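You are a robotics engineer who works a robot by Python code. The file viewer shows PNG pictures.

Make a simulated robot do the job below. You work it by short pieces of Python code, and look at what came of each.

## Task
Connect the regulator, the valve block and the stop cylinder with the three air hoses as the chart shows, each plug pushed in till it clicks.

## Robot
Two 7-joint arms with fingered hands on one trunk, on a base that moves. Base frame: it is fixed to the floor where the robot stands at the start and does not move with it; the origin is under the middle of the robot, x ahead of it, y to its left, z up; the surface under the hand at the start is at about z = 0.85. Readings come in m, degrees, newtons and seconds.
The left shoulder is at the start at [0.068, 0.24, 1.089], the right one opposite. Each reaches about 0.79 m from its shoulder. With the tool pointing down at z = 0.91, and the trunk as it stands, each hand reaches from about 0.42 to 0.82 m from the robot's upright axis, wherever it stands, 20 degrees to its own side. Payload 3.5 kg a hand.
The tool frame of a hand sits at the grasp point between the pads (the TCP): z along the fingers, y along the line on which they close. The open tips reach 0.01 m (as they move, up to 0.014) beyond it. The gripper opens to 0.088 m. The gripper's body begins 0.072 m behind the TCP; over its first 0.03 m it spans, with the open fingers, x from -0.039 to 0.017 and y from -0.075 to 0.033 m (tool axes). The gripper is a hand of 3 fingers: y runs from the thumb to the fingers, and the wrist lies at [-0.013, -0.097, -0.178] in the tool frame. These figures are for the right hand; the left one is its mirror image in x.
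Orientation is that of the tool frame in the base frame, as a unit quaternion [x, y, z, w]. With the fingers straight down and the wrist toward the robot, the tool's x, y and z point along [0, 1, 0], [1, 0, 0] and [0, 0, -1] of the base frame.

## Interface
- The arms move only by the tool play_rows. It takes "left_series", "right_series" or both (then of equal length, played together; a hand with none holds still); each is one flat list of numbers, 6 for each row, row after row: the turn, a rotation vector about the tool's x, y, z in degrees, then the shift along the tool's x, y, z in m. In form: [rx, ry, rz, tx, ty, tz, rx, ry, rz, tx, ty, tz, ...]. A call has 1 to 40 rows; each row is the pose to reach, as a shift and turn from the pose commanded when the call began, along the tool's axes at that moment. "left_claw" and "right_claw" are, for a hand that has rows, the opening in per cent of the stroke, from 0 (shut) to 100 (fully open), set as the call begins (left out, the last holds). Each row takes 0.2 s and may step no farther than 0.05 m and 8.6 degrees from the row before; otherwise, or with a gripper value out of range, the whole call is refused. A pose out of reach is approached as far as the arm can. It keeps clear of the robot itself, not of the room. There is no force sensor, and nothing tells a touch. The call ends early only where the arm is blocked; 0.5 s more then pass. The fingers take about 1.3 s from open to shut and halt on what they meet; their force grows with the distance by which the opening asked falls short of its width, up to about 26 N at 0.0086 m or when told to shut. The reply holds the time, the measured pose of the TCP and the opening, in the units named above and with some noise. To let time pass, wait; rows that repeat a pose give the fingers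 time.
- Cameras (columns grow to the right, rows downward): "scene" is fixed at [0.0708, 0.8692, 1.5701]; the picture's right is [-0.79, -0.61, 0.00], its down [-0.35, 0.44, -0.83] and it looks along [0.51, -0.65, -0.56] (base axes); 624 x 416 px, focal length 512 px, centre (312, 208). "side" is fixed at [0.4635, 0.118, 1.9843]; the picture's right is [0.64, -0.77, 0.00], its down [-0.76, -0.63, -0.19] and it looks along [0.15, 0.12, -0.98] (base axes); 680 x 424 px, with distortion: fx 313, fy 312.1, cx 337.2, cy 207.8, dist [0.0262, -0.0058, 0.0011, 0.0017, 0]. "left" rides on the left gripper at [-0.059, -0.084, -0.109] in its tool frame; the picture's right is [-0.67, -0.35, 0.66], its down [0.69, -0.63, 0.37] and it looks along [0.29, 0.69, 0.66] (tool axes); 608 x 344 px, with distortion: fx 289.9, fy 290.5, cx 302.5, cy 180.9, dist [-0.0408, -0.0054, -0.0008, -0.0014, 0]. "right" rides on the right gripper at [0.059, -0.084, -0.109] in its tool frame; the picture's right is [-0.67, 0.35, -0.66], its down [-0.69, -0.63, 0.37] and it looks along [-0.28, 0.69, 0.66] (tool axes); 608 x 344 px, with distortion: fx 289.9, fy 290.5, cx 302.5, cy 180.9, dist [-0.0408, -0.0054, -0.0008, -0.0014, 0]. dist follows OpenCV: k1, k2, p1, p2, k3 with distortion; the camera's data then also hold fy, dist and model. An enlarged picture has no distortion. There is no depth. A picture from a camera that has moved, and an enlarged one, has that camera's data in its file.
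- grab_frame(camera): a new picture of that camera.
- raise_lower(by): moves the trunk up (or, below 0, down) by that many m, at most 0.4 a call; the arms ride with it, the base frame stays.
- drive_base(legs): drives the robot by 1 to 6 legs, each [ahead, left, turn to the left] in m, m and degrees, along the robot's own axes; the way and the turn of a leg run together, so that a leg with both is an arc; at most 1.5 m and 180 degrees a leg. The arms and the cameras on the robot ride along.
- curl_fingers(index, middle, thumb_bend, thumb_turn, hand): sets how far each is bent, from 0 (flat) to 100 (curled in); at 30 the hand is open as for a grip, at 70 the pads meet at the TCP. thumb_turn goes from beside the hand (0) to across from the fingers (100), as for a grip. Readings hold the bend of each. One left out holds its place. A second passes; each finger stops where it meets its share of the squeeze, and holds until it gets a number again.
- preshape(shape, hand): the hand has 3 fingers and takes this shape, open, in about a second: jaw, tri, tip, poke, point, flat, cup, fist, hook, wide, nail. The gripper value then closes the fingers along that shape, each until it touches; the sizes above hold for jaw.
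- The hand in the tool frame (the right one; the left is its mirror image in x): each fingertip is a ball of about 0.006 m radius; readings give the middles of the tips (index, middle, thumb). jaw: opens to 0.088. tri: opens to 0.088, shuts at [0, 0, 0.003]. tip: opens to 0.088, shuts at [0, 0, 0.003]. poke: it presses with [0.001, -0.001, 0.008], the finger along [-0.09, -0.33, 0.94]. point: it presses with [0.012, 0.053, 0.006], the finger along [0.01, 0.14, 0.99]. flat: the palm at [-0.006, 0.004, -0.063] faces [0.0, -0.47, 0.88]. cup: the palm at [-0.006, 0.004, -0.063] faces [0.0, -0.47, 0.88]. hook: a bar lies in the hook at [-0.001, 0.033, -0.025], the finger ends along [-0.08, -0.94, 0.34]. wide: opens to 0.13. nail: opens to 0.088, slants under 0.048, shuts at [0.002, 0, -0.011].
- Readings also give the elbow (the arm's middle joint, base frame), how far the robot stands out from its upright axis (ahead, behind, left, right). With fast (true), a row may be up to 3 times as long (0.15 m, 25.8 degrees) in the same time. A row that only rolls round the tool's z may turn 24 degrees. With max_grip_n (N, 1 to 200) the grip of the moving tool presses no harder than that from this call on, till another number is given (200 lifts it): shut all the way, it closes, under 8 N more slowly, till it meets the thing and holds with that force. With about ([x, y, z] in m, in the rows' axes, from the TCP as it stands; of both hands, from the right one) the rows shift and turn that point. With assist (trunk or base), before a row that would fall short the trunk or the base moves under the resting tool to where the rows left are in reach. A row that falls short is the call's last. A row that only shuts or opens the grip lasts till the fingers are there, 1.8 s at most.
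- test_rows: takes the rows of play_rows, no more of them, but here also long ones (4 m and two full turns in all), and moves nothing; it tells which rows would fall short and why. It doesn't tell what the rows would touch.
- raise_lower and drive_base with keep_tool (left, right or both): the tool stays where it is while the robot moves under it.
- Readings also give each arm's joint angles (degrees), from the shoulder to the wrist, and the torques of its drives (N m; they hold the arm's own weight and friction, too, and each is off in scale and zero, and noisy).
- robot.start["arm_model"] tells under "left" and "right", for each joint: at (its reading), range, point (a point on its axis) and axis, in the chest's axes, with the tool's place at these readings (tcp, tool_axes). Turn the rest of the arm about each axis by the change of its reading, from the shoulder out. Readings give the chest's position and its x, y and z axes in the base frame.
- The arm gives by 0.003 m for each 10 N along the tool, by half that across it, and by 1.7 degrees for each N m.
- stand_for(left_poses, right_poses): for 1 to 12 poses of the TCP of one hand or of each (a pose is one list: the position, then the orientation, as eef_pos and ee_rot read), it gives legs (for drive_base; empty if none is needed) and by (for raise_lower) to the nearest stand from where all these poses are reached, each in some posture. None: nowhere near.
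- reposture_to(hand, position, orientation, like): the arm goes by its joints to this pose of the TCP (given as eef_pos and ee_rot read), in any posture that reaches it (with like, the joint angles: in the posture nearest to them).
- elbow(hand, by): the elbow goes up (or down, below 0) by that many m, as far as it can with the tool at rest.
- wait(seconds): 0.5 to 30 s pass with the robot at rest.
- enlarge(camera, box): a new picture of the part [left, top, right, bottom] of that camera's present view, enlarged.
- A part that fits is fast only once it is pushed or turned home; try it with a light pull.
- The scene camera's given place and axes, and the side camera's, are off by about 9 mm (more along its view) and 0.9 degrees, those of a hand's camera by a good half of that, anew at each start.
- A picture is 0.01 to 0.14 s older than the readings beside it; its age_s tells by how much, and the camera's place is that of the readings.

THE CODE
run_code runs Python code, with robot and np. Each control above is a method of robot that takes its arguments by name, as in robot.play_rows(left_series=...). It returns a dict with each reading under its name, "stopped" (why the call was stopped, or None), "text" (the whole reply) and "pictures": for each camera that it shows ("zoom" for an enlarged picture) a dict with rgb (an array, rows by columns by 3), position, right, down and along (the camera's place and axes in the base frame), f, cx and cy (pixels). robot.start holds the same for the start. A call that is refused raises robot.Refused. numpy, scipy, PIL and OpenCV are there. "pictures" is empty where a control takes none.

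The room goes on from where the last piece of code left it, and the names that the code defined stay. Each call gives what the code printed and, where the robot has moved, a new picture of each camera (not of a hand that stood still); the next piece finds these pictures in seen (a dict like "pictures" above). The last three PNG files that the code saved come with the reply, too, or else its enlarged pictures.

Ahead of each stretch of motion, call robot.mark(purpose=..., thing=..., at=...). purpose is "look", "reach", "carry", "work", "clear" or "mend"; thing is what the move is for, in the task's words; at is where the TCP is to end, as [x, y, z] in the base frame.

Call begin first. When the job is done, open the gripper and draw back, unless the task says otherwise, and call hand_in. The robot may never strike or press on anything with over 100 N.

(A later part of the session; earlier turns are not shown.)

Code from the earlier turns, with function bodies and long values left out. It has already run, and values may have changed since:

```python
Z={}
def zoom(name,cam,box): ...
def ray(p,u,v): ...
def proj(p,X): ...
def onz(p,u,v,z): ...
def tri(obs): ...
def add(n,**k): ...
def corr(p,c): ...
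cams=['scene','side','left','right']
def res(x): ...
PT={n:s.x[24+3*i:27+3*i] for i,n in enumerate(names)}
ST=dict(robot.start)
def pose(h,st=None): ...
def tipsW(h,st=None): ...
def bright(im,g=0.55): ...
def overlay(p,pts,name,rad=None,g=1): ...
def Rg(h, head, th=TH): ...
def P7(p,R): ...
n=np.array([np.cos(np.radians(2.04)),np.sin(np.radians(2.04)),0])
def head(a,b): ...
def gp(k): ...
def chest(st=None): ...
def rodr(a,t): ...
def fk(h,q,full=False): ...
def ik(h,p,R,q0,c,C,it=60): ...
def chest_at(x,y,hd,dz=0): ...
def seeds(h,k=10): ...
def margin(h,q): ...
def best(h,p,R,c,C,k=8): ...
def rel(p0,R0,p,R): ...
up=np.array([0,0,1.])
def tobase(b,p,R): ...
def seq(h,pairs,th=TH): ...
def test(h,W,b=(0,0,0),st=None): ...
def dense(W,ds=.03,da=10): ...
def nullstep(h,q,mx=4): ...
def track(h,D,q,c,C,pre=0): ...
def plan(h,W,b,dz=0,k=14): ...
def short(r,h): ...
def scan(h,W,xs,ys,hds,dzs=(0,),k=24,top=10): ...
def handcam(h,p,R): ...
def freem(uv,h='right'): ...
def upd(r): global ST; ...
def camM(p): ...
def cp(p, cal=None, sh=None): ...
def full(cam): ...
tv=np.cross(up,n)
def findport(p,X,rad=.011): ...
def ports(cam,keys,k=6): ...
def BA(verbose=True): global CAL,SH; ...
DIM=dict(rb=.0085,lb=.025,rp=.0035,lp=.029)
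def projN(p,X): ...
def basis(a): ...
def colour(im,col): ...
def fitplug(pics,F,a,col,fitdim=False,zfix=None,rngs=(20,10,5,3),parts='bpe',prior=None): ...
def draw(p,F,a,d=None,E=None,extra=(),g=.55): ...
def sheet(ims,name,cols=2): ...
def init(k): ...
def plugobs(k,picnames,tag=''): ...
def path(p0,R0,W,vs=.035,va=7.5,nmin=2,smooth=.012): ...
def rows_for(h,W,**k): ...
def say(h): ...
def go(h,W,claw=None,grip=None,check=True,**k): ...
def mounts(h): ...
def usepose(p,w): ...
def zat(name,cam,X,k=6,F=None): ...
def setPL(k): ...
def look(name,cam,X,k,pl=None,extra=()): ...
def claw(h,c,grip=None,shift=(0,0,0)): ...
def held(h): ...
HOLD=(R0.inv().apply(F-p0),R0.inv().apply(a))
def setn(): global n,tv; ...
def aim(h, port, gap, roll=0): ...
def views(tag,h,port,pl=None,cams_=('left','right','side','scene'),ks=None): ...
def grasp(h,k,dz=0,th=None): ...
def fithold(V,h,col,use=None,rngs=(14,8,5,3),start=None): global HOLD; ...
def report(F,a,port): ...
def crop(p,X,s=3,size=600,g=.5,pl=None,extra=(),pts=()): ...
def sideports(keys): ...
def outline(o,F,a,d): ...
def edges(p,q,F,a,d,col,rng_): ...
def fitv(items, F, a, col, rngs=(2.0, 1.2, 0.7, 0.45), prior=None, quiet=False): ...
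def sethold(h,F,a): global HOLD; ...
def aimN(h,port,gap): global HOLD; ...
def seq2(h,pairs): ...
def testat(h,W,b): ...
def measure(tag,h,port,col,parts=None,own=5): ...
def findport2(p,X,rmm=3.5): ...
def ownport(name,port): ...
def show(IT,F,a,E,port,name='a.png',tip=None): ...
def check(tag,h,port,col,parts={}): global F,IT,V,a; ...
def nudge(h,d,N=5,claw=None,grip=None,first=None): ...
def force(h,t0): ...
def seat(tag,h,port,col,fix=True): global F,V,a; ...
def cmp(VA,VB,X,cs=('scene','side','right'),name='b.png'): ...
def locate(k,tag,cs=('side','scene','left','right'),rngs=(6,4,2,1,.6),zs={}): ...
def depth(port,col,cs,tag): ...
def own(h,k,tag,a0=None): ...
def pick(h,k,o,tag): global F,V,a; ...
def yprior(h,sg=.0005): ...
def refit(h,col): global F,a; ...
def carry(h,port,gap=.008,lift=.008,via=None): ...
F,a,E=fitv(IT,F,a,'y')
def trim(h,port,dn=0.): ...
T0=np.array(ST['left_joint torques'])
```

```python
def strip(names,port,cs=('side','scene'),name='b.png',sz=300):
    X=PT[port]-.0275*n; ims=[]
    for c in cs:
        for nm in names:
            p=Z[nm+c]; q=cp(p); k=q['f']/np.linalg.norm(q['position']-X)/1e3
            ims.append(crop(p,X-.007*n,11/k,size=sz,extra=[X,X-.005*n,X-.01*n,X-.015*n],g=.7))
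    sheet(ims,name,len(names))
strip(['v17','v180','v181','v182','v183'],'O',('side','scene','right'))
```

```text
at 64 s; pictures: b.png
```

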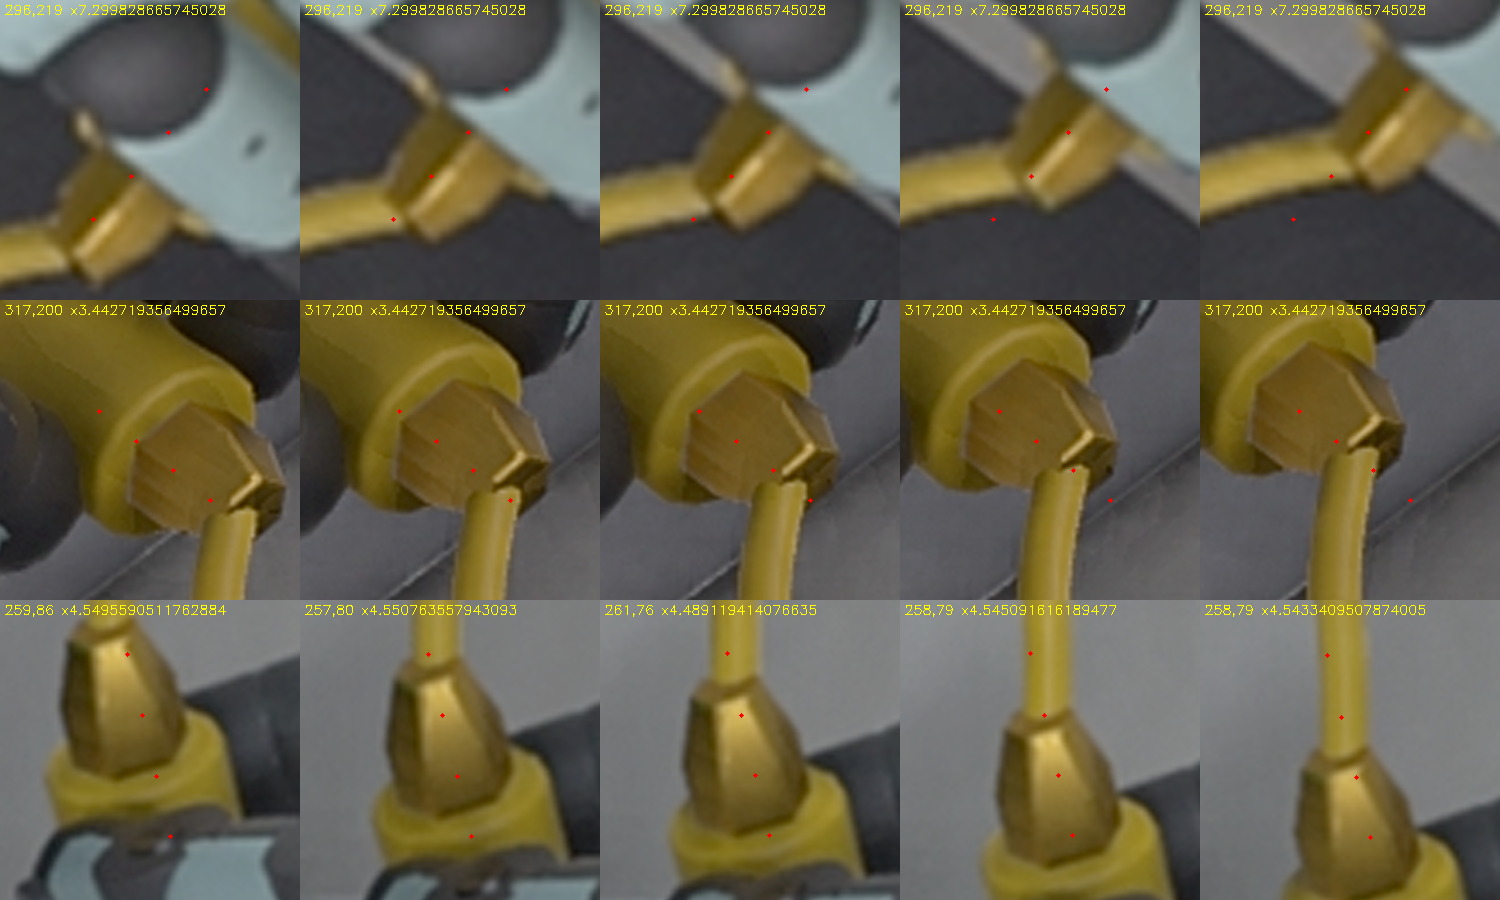

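```python
nudge('left',.003*n,N=1); print('   TOTAL',force('left',T0)); seat('v19','left','O','y')
strip(['v182','v183','v19'],'O',('side','scene','right'))
```

```text
left t 64.8 pos [0.7221 0.6597 0.905 ] open 0.0082 q [ 83.  59. -64.  56. 147. -86. -56.] tips [[-0.0043, 0.008, 0.0029], [0.0083, 0.0077, 0.0017], [-0.0041, -0.0134, 0.0018]]
  moved n/left/up mm [ 2.1 -0.7  0.7] force n/left/up [ 5.7 -0.1 -2. ]
   TOTAL [18.3 -1.8 -1.3]
edges ['34/34', '34/51', '33/35', '11/13'] off [[-0.2, -1.0], [0.1, 0.2], [-0.5, 0.6], [-0.6, 0.0]] tip sd [0.24 0.31 0.36]
shoulder gap mm -0.8
tip: gap -30.5 left 0.4 up -1.0 | yaw 1.4 pitch -0.2
at 65 s; pictures: scene, side, a.png, b.png
```

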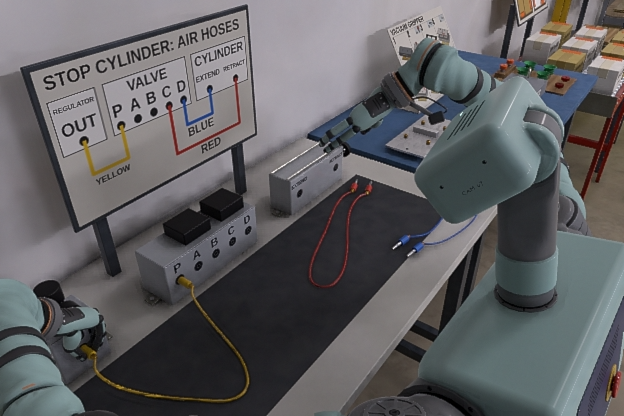

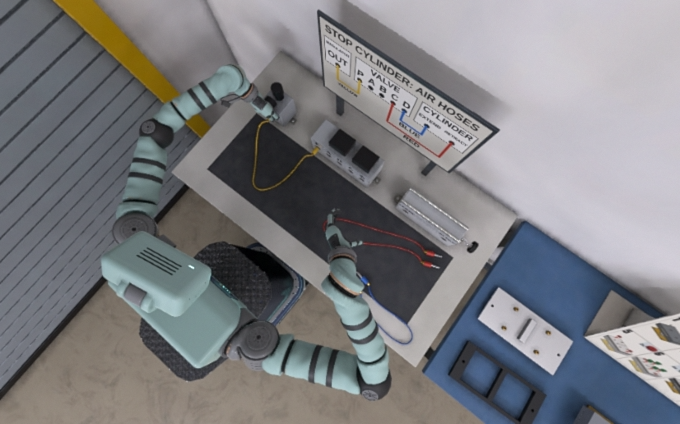

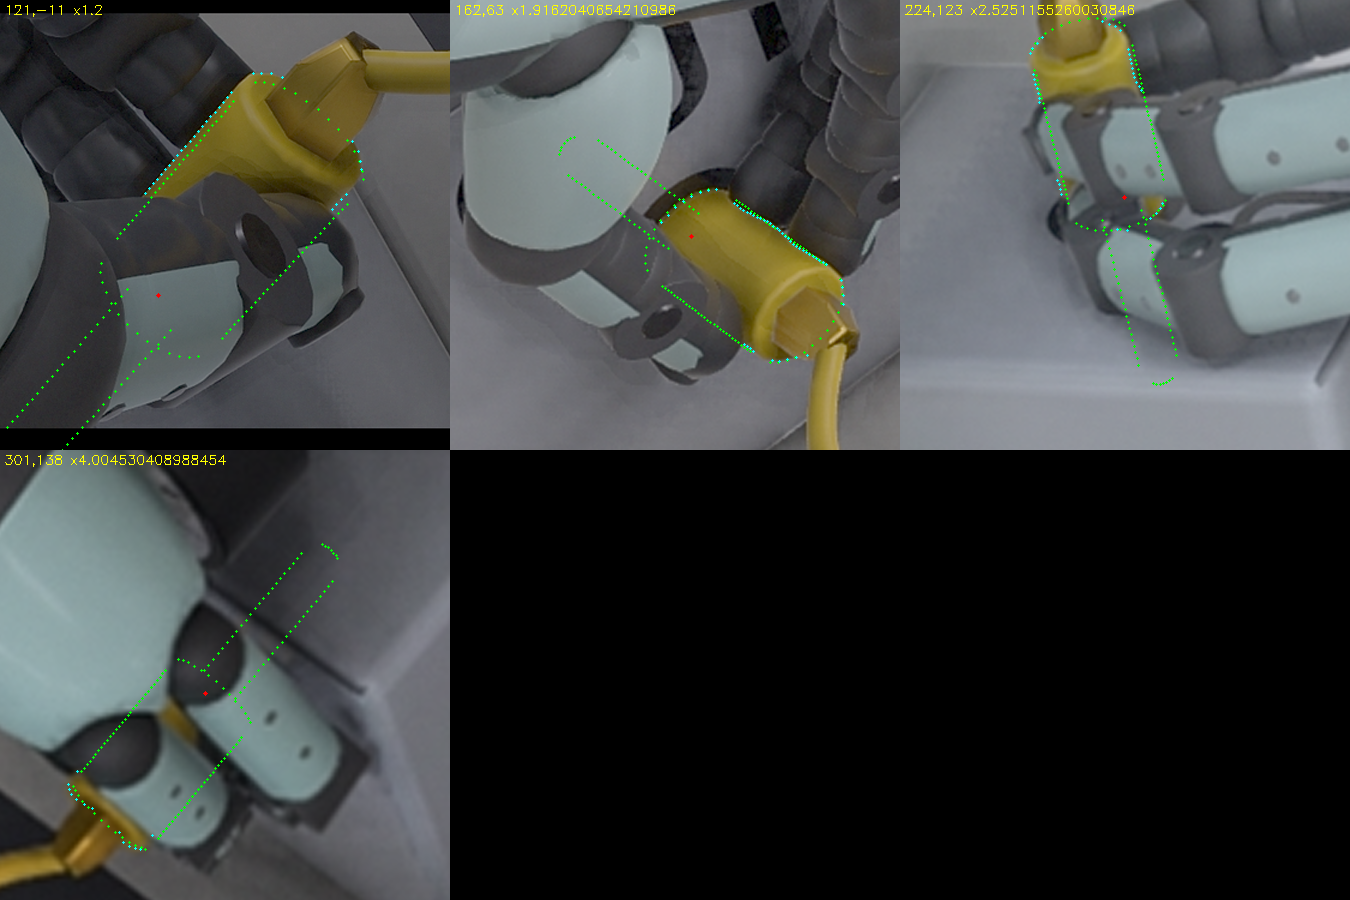

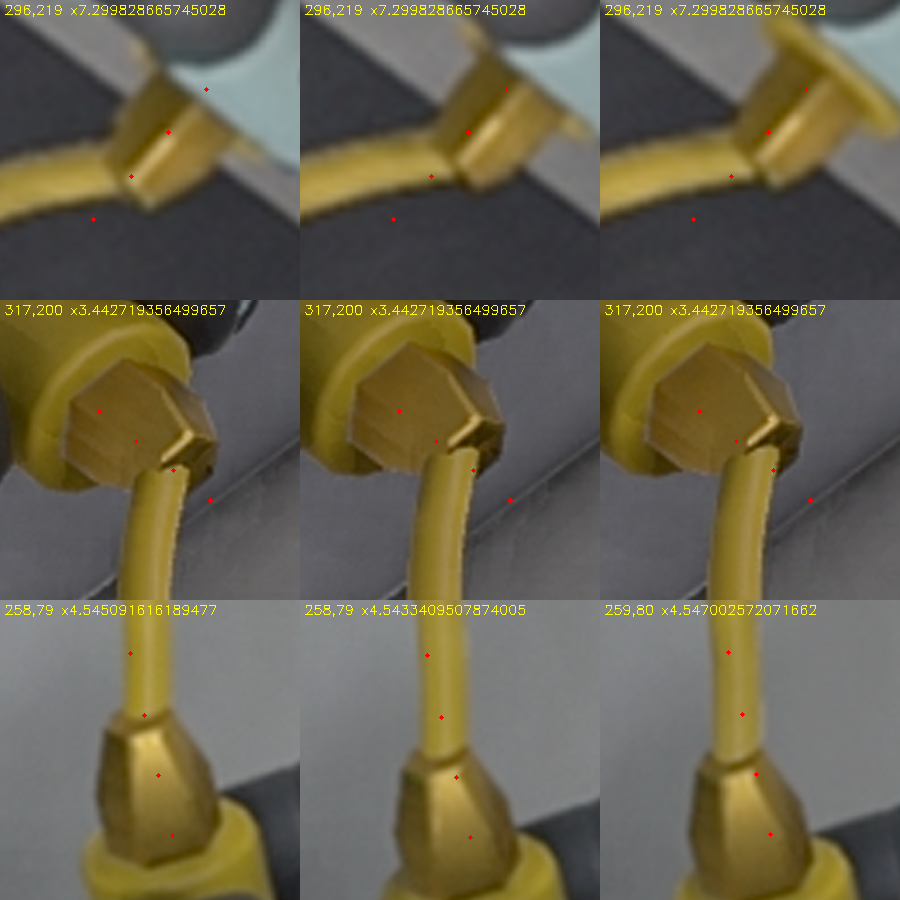

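```python
nudge('left',-.014*n,N=4); print('   TOTAL',force('left',T0)); seat('v20','left','O','y')
strip(['v183','v19','v20'],'O',('side','scene','right'))
```

```text
left t 66.0 pos [0.715  0.6602 0.9051] open 0.0074 q [ 82.  63. -63.  62. 145. -83. -55.] tips [[-0.0035, 0.0073, 0.0026], [0.0083, 0.0077, 0.0017], [0.0009, -0.0137, 0.0024]]
  moved n/left/up mm [-7.1  0.8  0.1] force n/left/up [-28.6   0.8   1.1]
   TOTAL [-10.7  -1.6  -0. ]
edges ['23/28', '23/47', '22/22', '0/6'] off [[0.5, -1.3], [-0.0, 0.1], [-0.3, 0.2], [-0.7, -0.6]] tip sd [0.31 0.34 0.37]
shoulder gap mm 0.5
tip: gap -29.2 left 1.1 up -0.3 | yaw 1.0 pitch -0.2
at 66 s; pictures: scene, left, side, a.png, b.png
```

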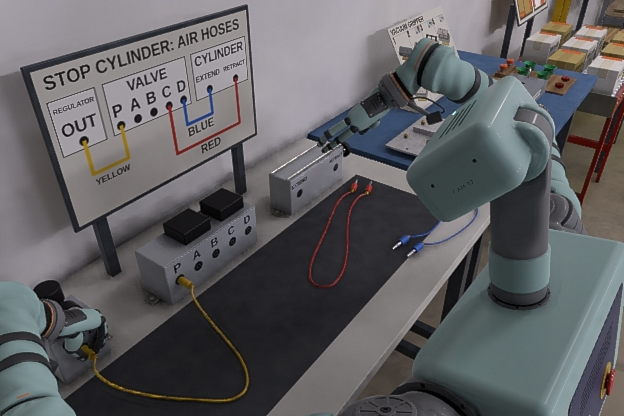

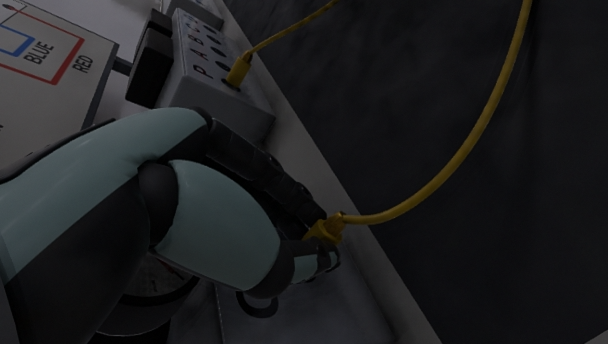

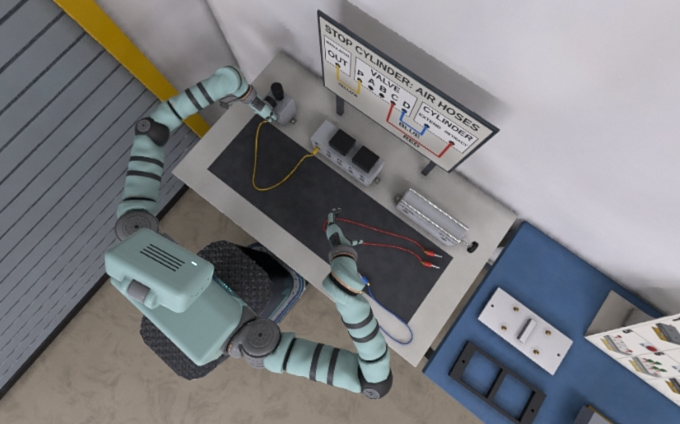

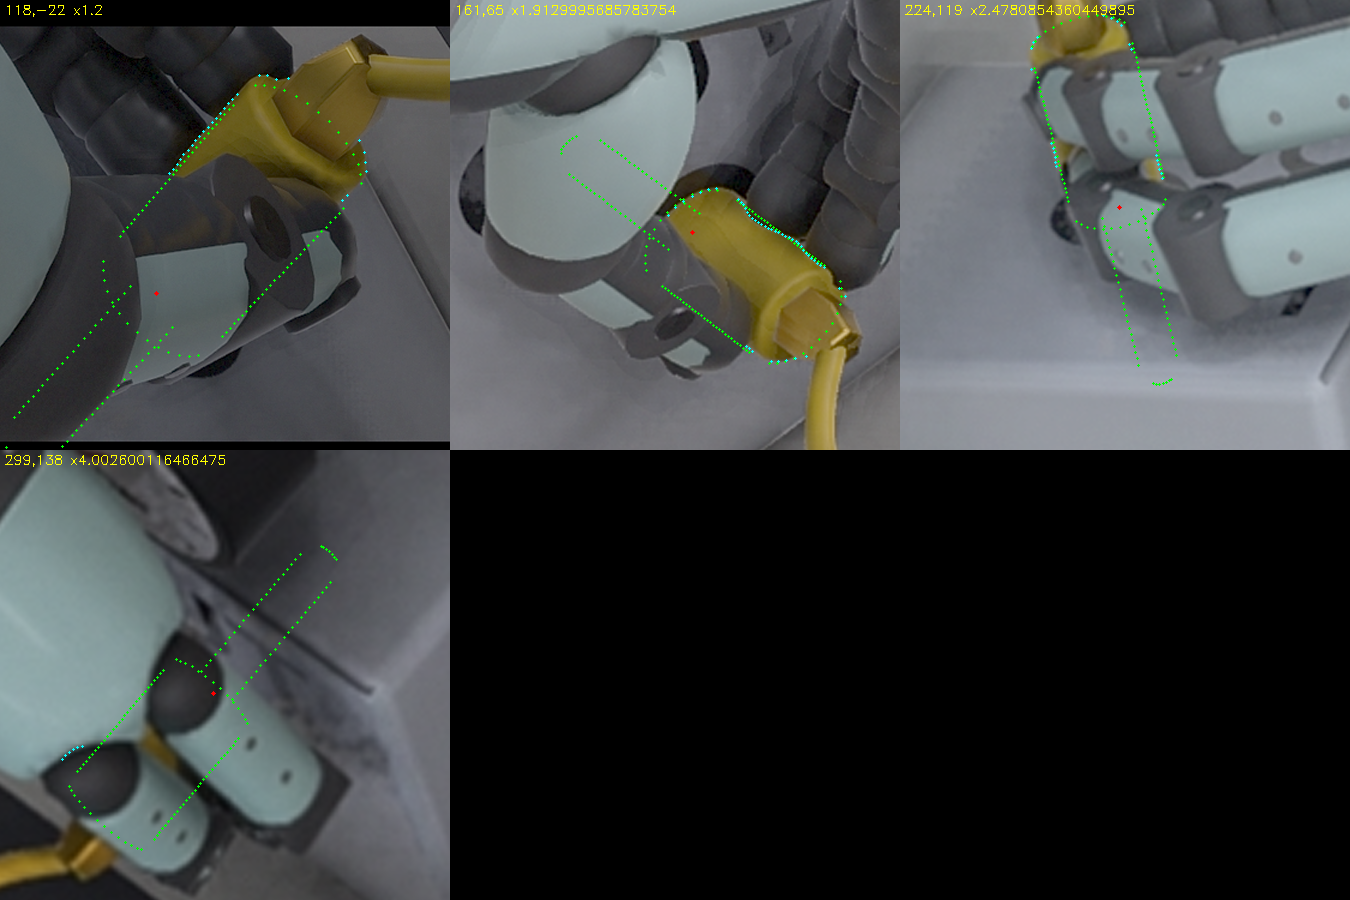

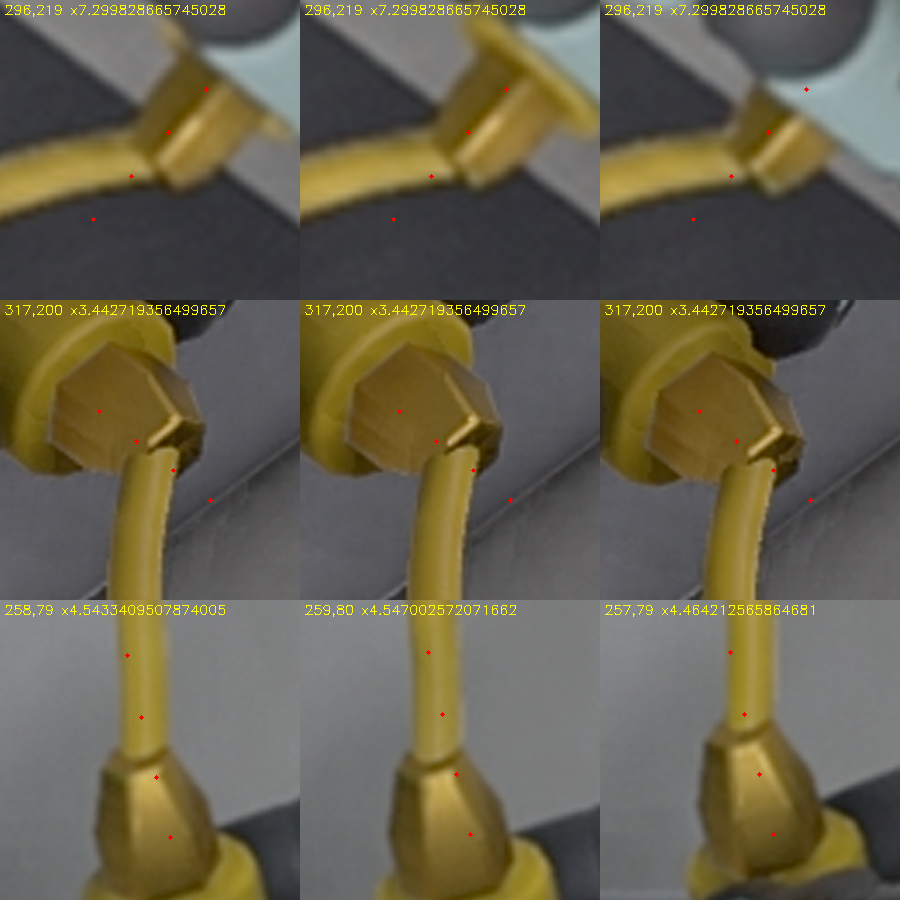

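```python
upd(robot.wait(seconds=1.0)); print(force('left',T0)); seat('v21','left','O','y')
strip(['v19','v20','v21'],'O',('side','scene'))
```

```text
[-11.   -1.2  -1.2]
edges ['18/22', '19/40', '31/32', '2/7'] off [[-0.2, -0.1], [-0.5, 0.7], [0.6, -0.2], [1.1, 0.9]] tip sd [0.31 0.32 0.38]
shoulder gap mm 0.0
tip: gap -29.7 left -0.6 up -0.3 | yaw -0.2 pitch 0.9
at 67 s; pictures: scene, side, a.png, b.png
```

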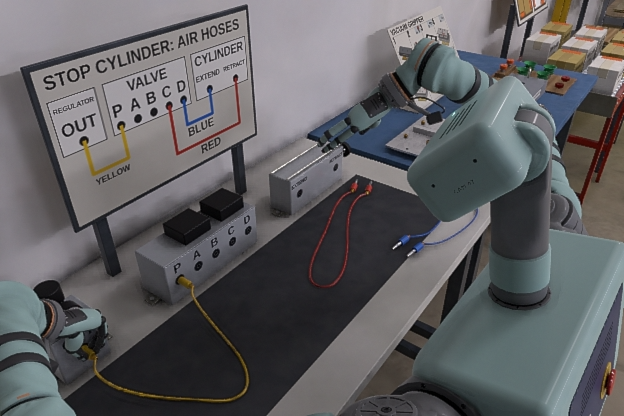

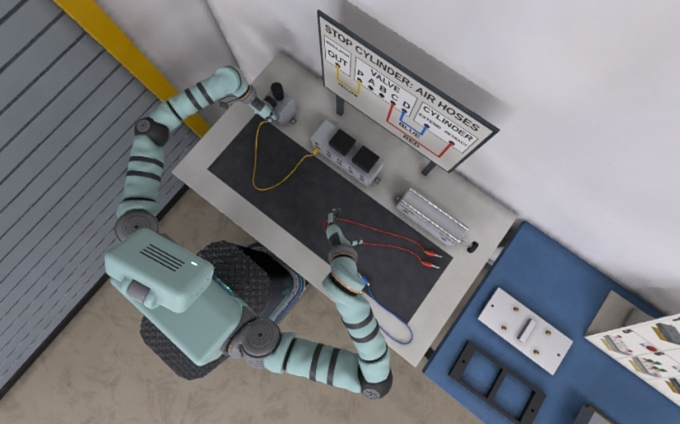

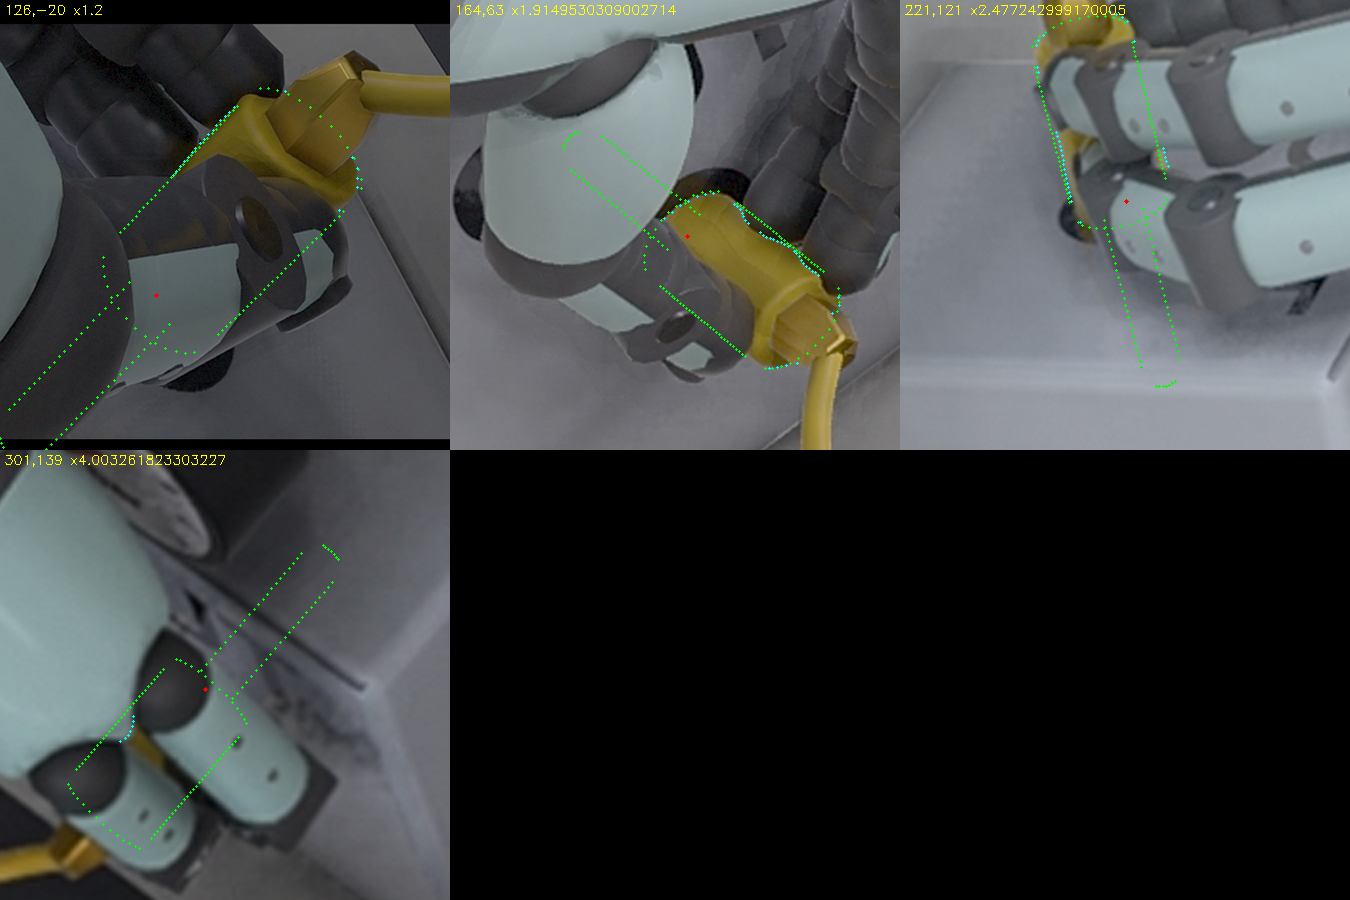

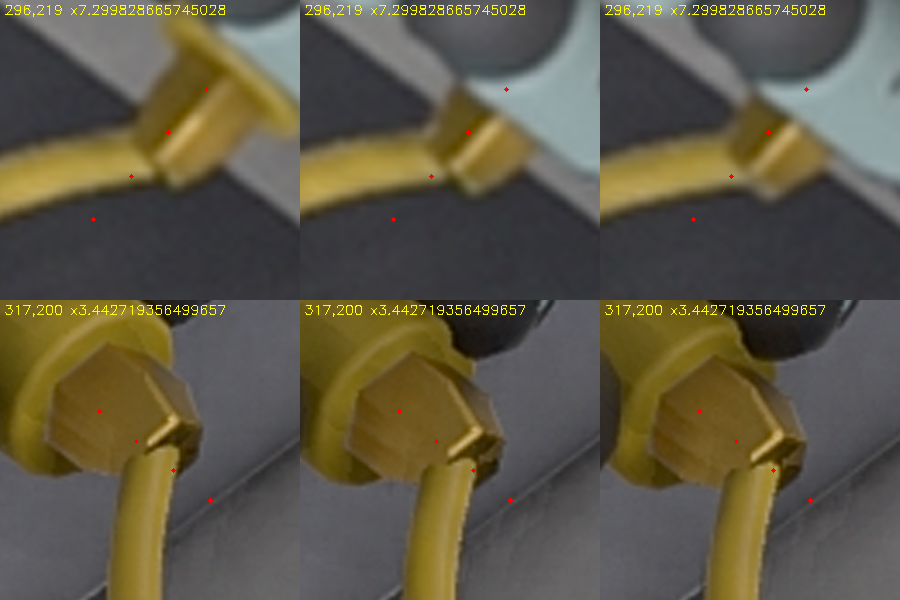

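```python
nudge('left',.013*n-.001*up,N=4); print('   TOTAL',force('left',T0)); seat('v22','left','O','y')
strip(['v19','v21','v22'],'O',('side','scene'))
```

```text
left t 68.3 pos [0.7227 0.6597 0.9081] open 0.0083 q [ 83.  59. -63.  56. 146. -86. -56.] tips [[-0.0042, 0.0052, 0.0022], [0.0091, 0.0073, 0.0024], [-0.0075, -0.0117, 0.0016]]
  moved n/left/up mm [ 7.  -1.1  1.3] force n/left/up [20.5  1.5 -8.1]
   TOTAL [ 9.3  0.1 -9.2]
edges ['5/9', '25/31', '51/51', '9/26'] off [[-1.5, 2.8], [0.4, 0.9], [0.6, -0.2], [0.7, 0.5]] tip sd [0.26 0.33 0.36]
shoulder gap mm -0.6
tip: gap -30.3 left 1.7 up -0.5 | yaw 3.2 pitch 0.6
at 68 s; pictures: scene, left, side, a.png, b.png
```

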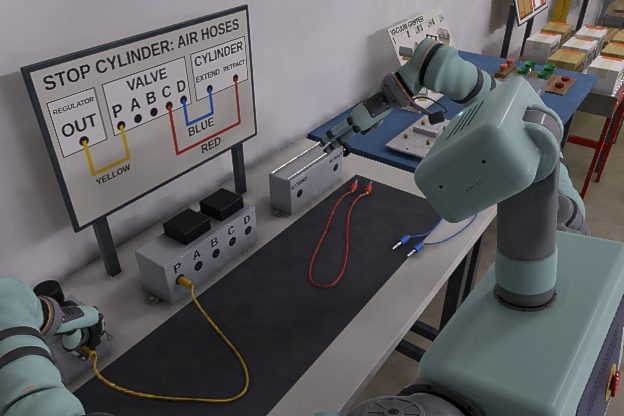

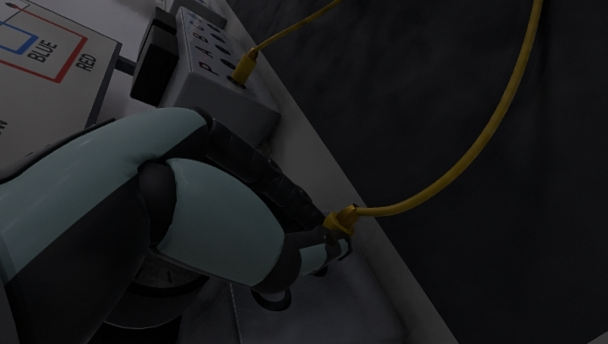

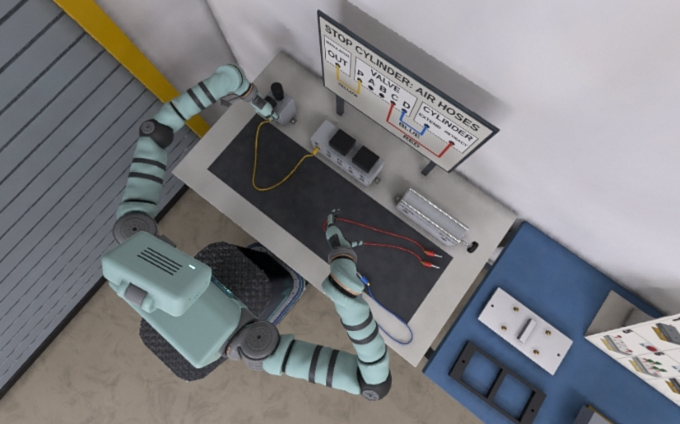

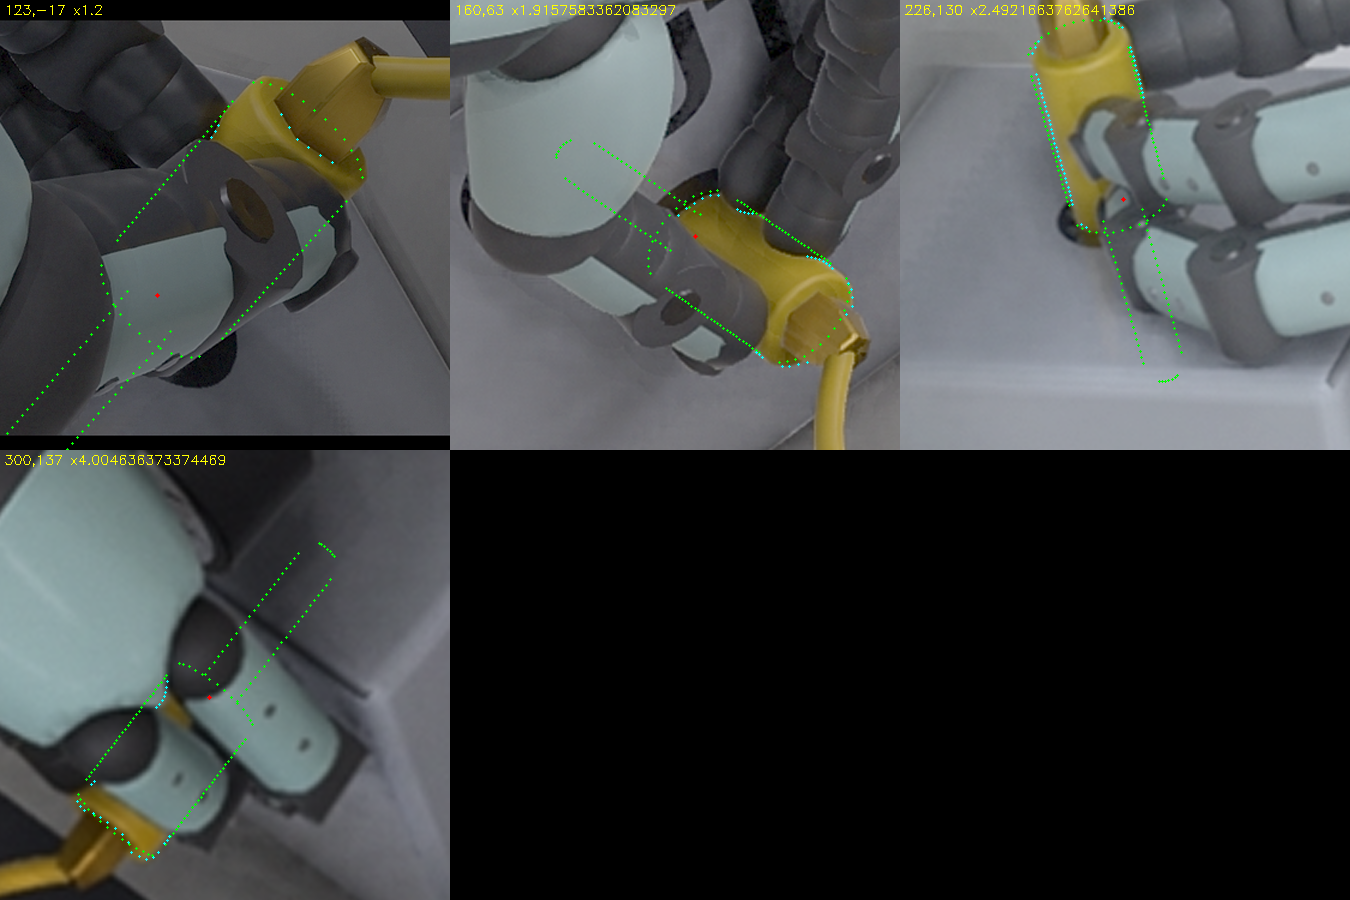

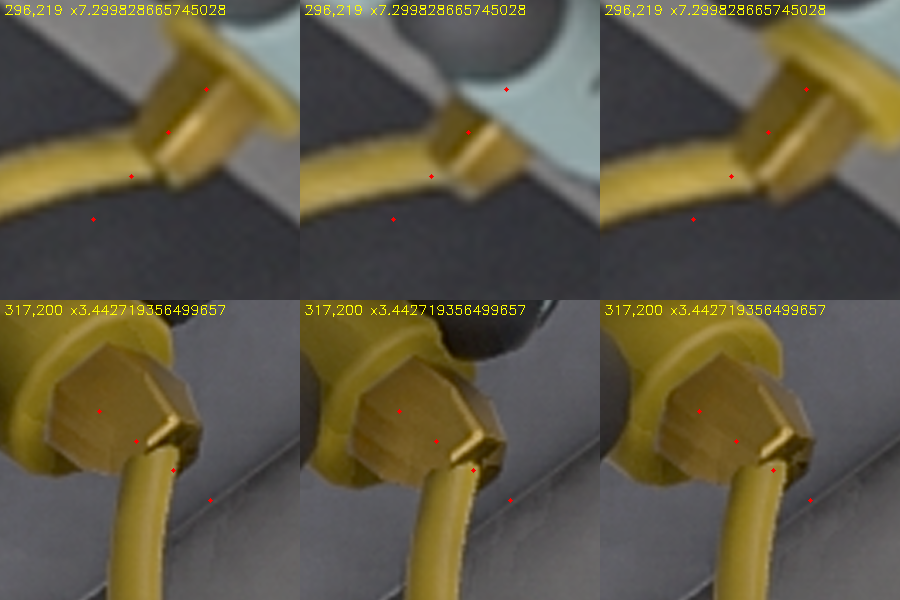

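```python
robot.mark(purpose='clear',thing='yellow hose plug in port OUT',at=list(map(float,pose('left')[0]-.02*n+.035*up)))
nudge('left',-.004*n+.002*up,N=4,claw=33)
p0,R0=pose('left')
r=go('left',[(p0-.008*n+.018*up,R0),(p0-.03*n+.035*up,R0)],vs=.015)
depth('O','y',('right','side','scene'),'dO')
strip(['v19','v22','dO'],'O',('side','scene'))
```

```text
left t 70.4 pos [0.7197 0.6586 0.9048] open 0.0299 q [ 82.  60. -63.  59. 146. -84. -55.] tips [[-0.0041, 0.0209, 0.0028], [0.0108, 0.0238, 0.0043], [-0.001, -0.0212, 0.0029]]
  moved n/left/up mm [-3.  -1.  -3.3] force n/left/up [-5.5 -0.9 10.6]
left t 71.8 pos [0.6911 0.6594 0.9408] open 0.0289 q [ 82.  68. -62.  71. 146. -84. -49.] tips [[-0.0041, 0.0209, 0.0028], [0.0091, 0.0201, 0.0026], [-0.0006, -0.0207, 0.0035]]
  err mm [1.3778 1.9547 1.    ] deg [-0.1373 -0.1192  0.3331] 5 rows
P none; 
edges ['66/81', '40/40', '58/58'] off [[0.7, 0.8], [-0.5, 0.6], [0.3, 0.5]] tip sd [0.2  0.24 0.31]
O shoulder gap mm 0.1 yaw 0.3 pitch 0.2
at 72 s; pictures: scene, left, side, d_O.png, b.png
```

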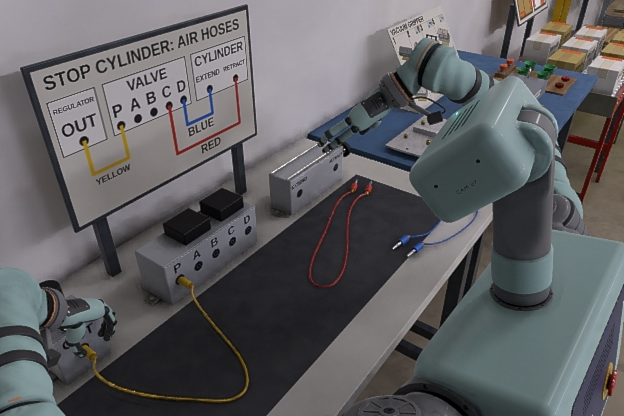

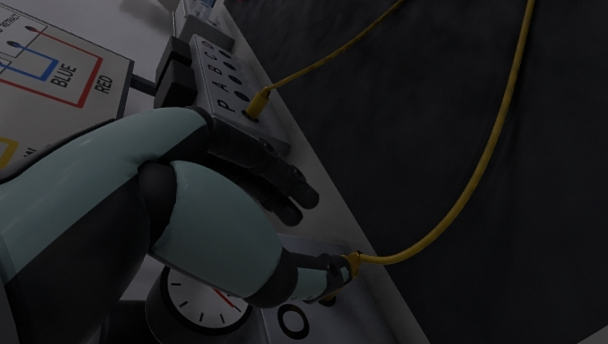

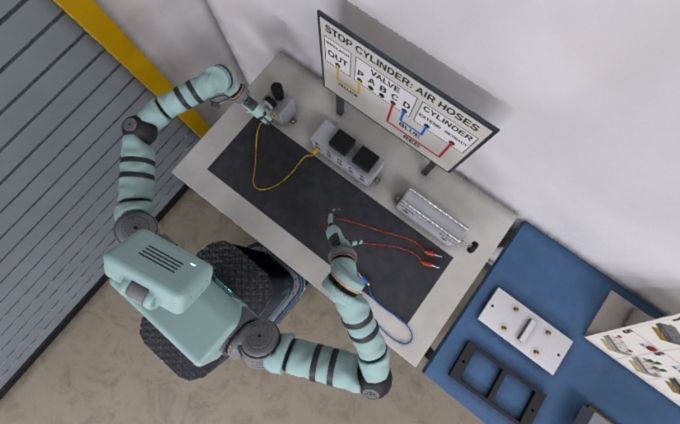

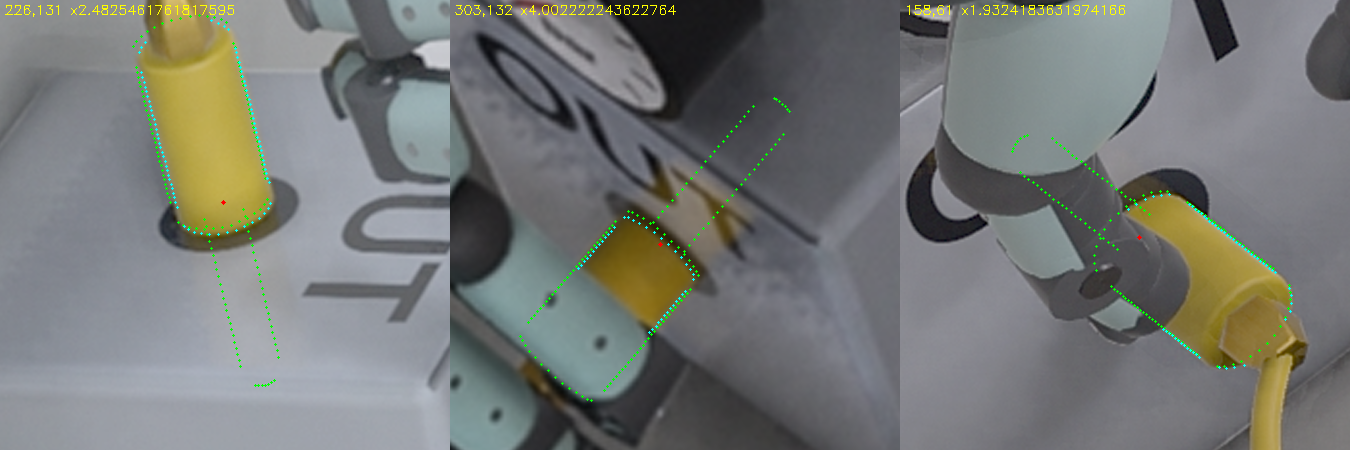

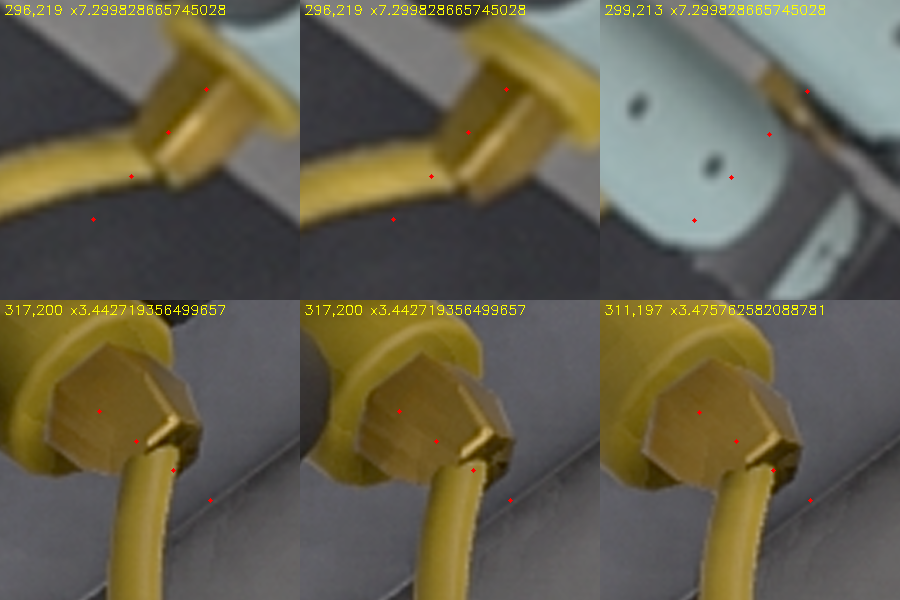

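```python
hdn=np.degrees(np.arctan2(n[1],n[0])); Rp=Rg('left',hdn,8)
pg=PT['P']-(.0025+.019)*n+.0018*up
robot.mark(purpose='mend',thing='yellow hose plug in port P, not fully home',at=list(map(float,pg)))
r=go('left',[(pg-.02*n+.04*up+.03*tv,Rp),(pg-.005*n+.028*up,Rp),(pg,Rp)],vs=.025,smooth=.006)
V={c:zat('v23'+c,c,PT['P']-.018*n,4 if c=='left' else 6) for c in cams}
sheet([draw(q,PT['P']-.0025*n,n,extra=tipsW('left')) for q in V.values() if q is not None],'a.png')
```

```text
left t 74.6 pos [0.7228 0.4457 0.9004] open 0.0289 q [ 91.  40. -68.  61. 132. -72. -38.] tips [[-0.0041, 0.0209, 0.0028], [0.0091, 0.0201, 0.0026], [-0.0006, -0.0207, 0.0035]]
  err mm [ 0.1568 -2.5795 -1.3979] deg [ 0.2055  0.086  -0.2376] 12 rows
at 75 s; pictures: scene, left, side, a.png
```

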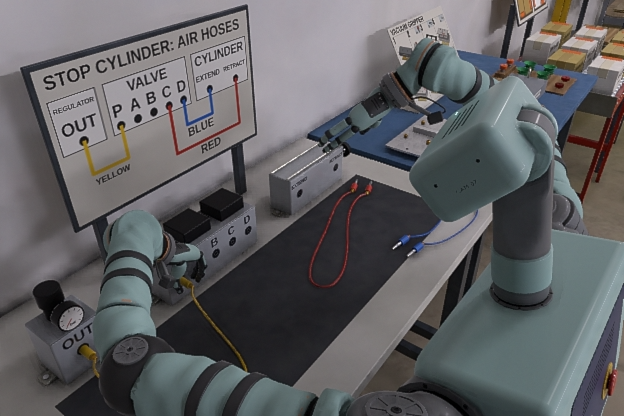

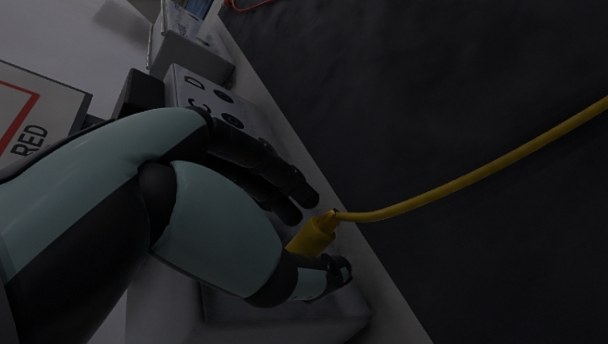

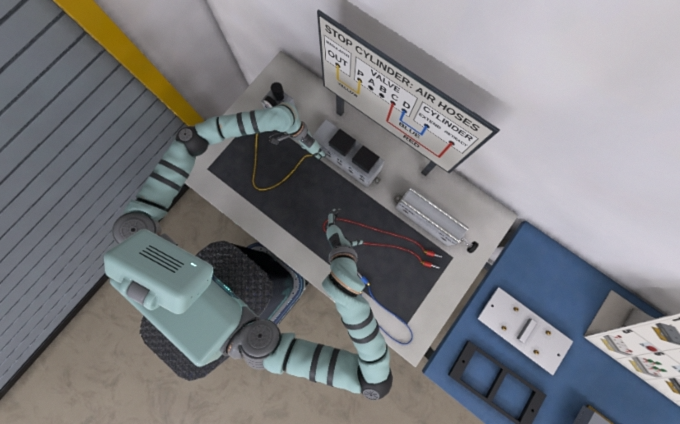

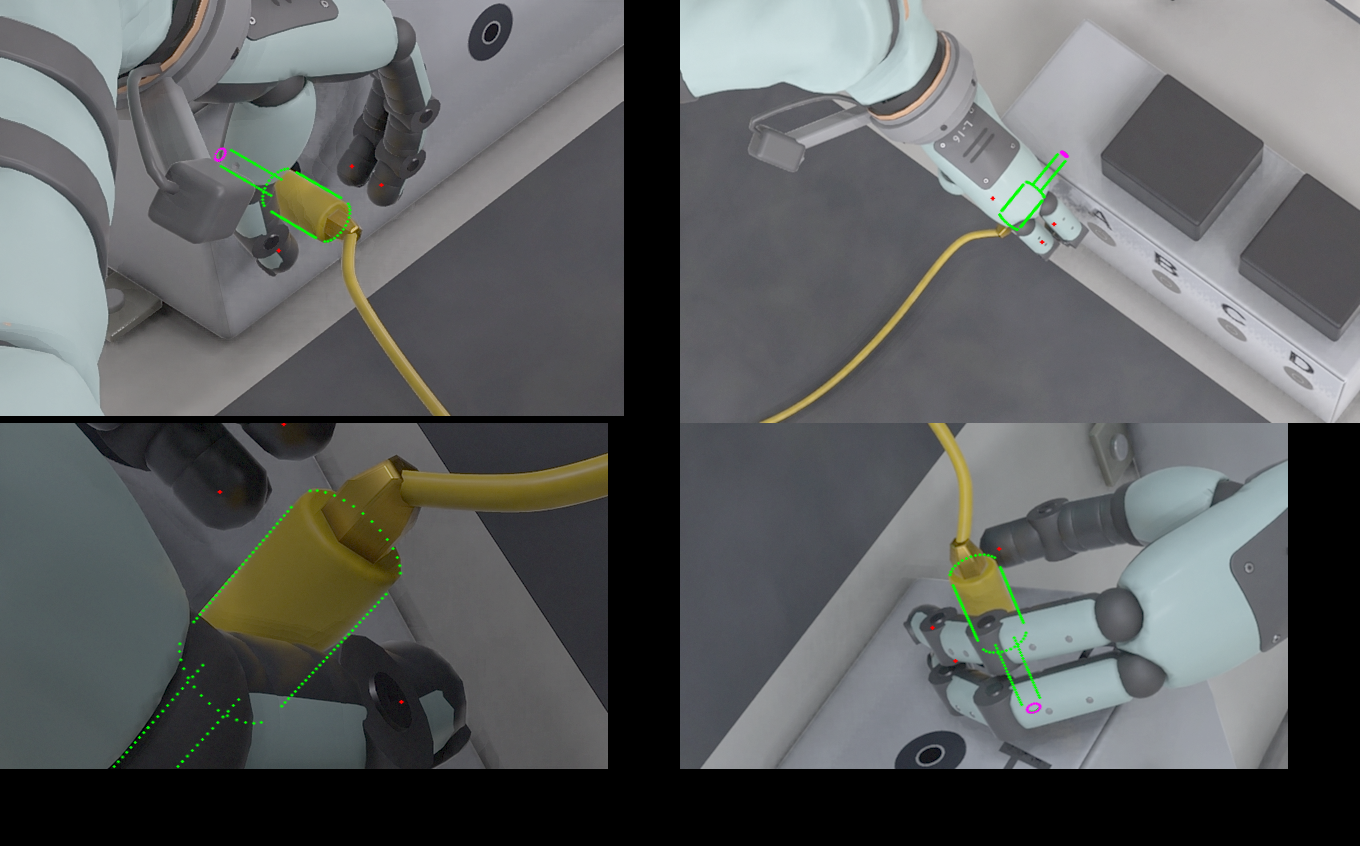

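```python
T0=np.array(ST['left_joint torques'])
claw('left',0,grip=22); print(force('left',T0))
robot.mark(purpose='work',thing='yellow hose plug into valve port P',at=list(map(float,pg+.0025*n)))
nudge('left',.009*n,N=3); print('   TOTAL',force('left',T0)); seat('v24','left','P','y')
strip(['v11','v23','v24'],'P',('side','scene','right'))
```

```text
left t 76.3 pos [0.7214 0.4462 0.8987] open 0.0073 q [ 91.  40. -68.  61. 131. -72. -38.] tips [[-0.0031, 0.007, 0.0034], [0.0101, 0.0079, 0.0026], [-0.0001, -0.012, 0.0019]]
[1.5 0.  5.6]
left t 77.3 pos [0.7292 0.4456 0.8969] open 0.007 q [ 91.  38. -68.  57. 132. -73. -40.] tips [[-0.0071, 0.0055, 0.0027], [0.0101, 0.0079, 0.0026], [-0.0033, -0.0106, 0.0019]]
  moved n/left/up mm [ 7.8 -0.9 -1.8] force n/left/up [ 7.8 -0.9  3.6]
   TOTAL [ 9.4 -0.9  9.1]
edges ['20/24', '39/48', '19/23', '10/10'] off [[-2.8, 2.5], [0.5, 0.1], [-0.2, 0.5], [-0.8, 0.1]] tip sd [0.28 0.4  0.46]
shoulder gap mm 2.1
tip: gap -27.6 left 0.2 up -0.7 | yaw 0.5 pitch -1.2
at 77 s; pictures: scene, left, side, a.png, b.png
```

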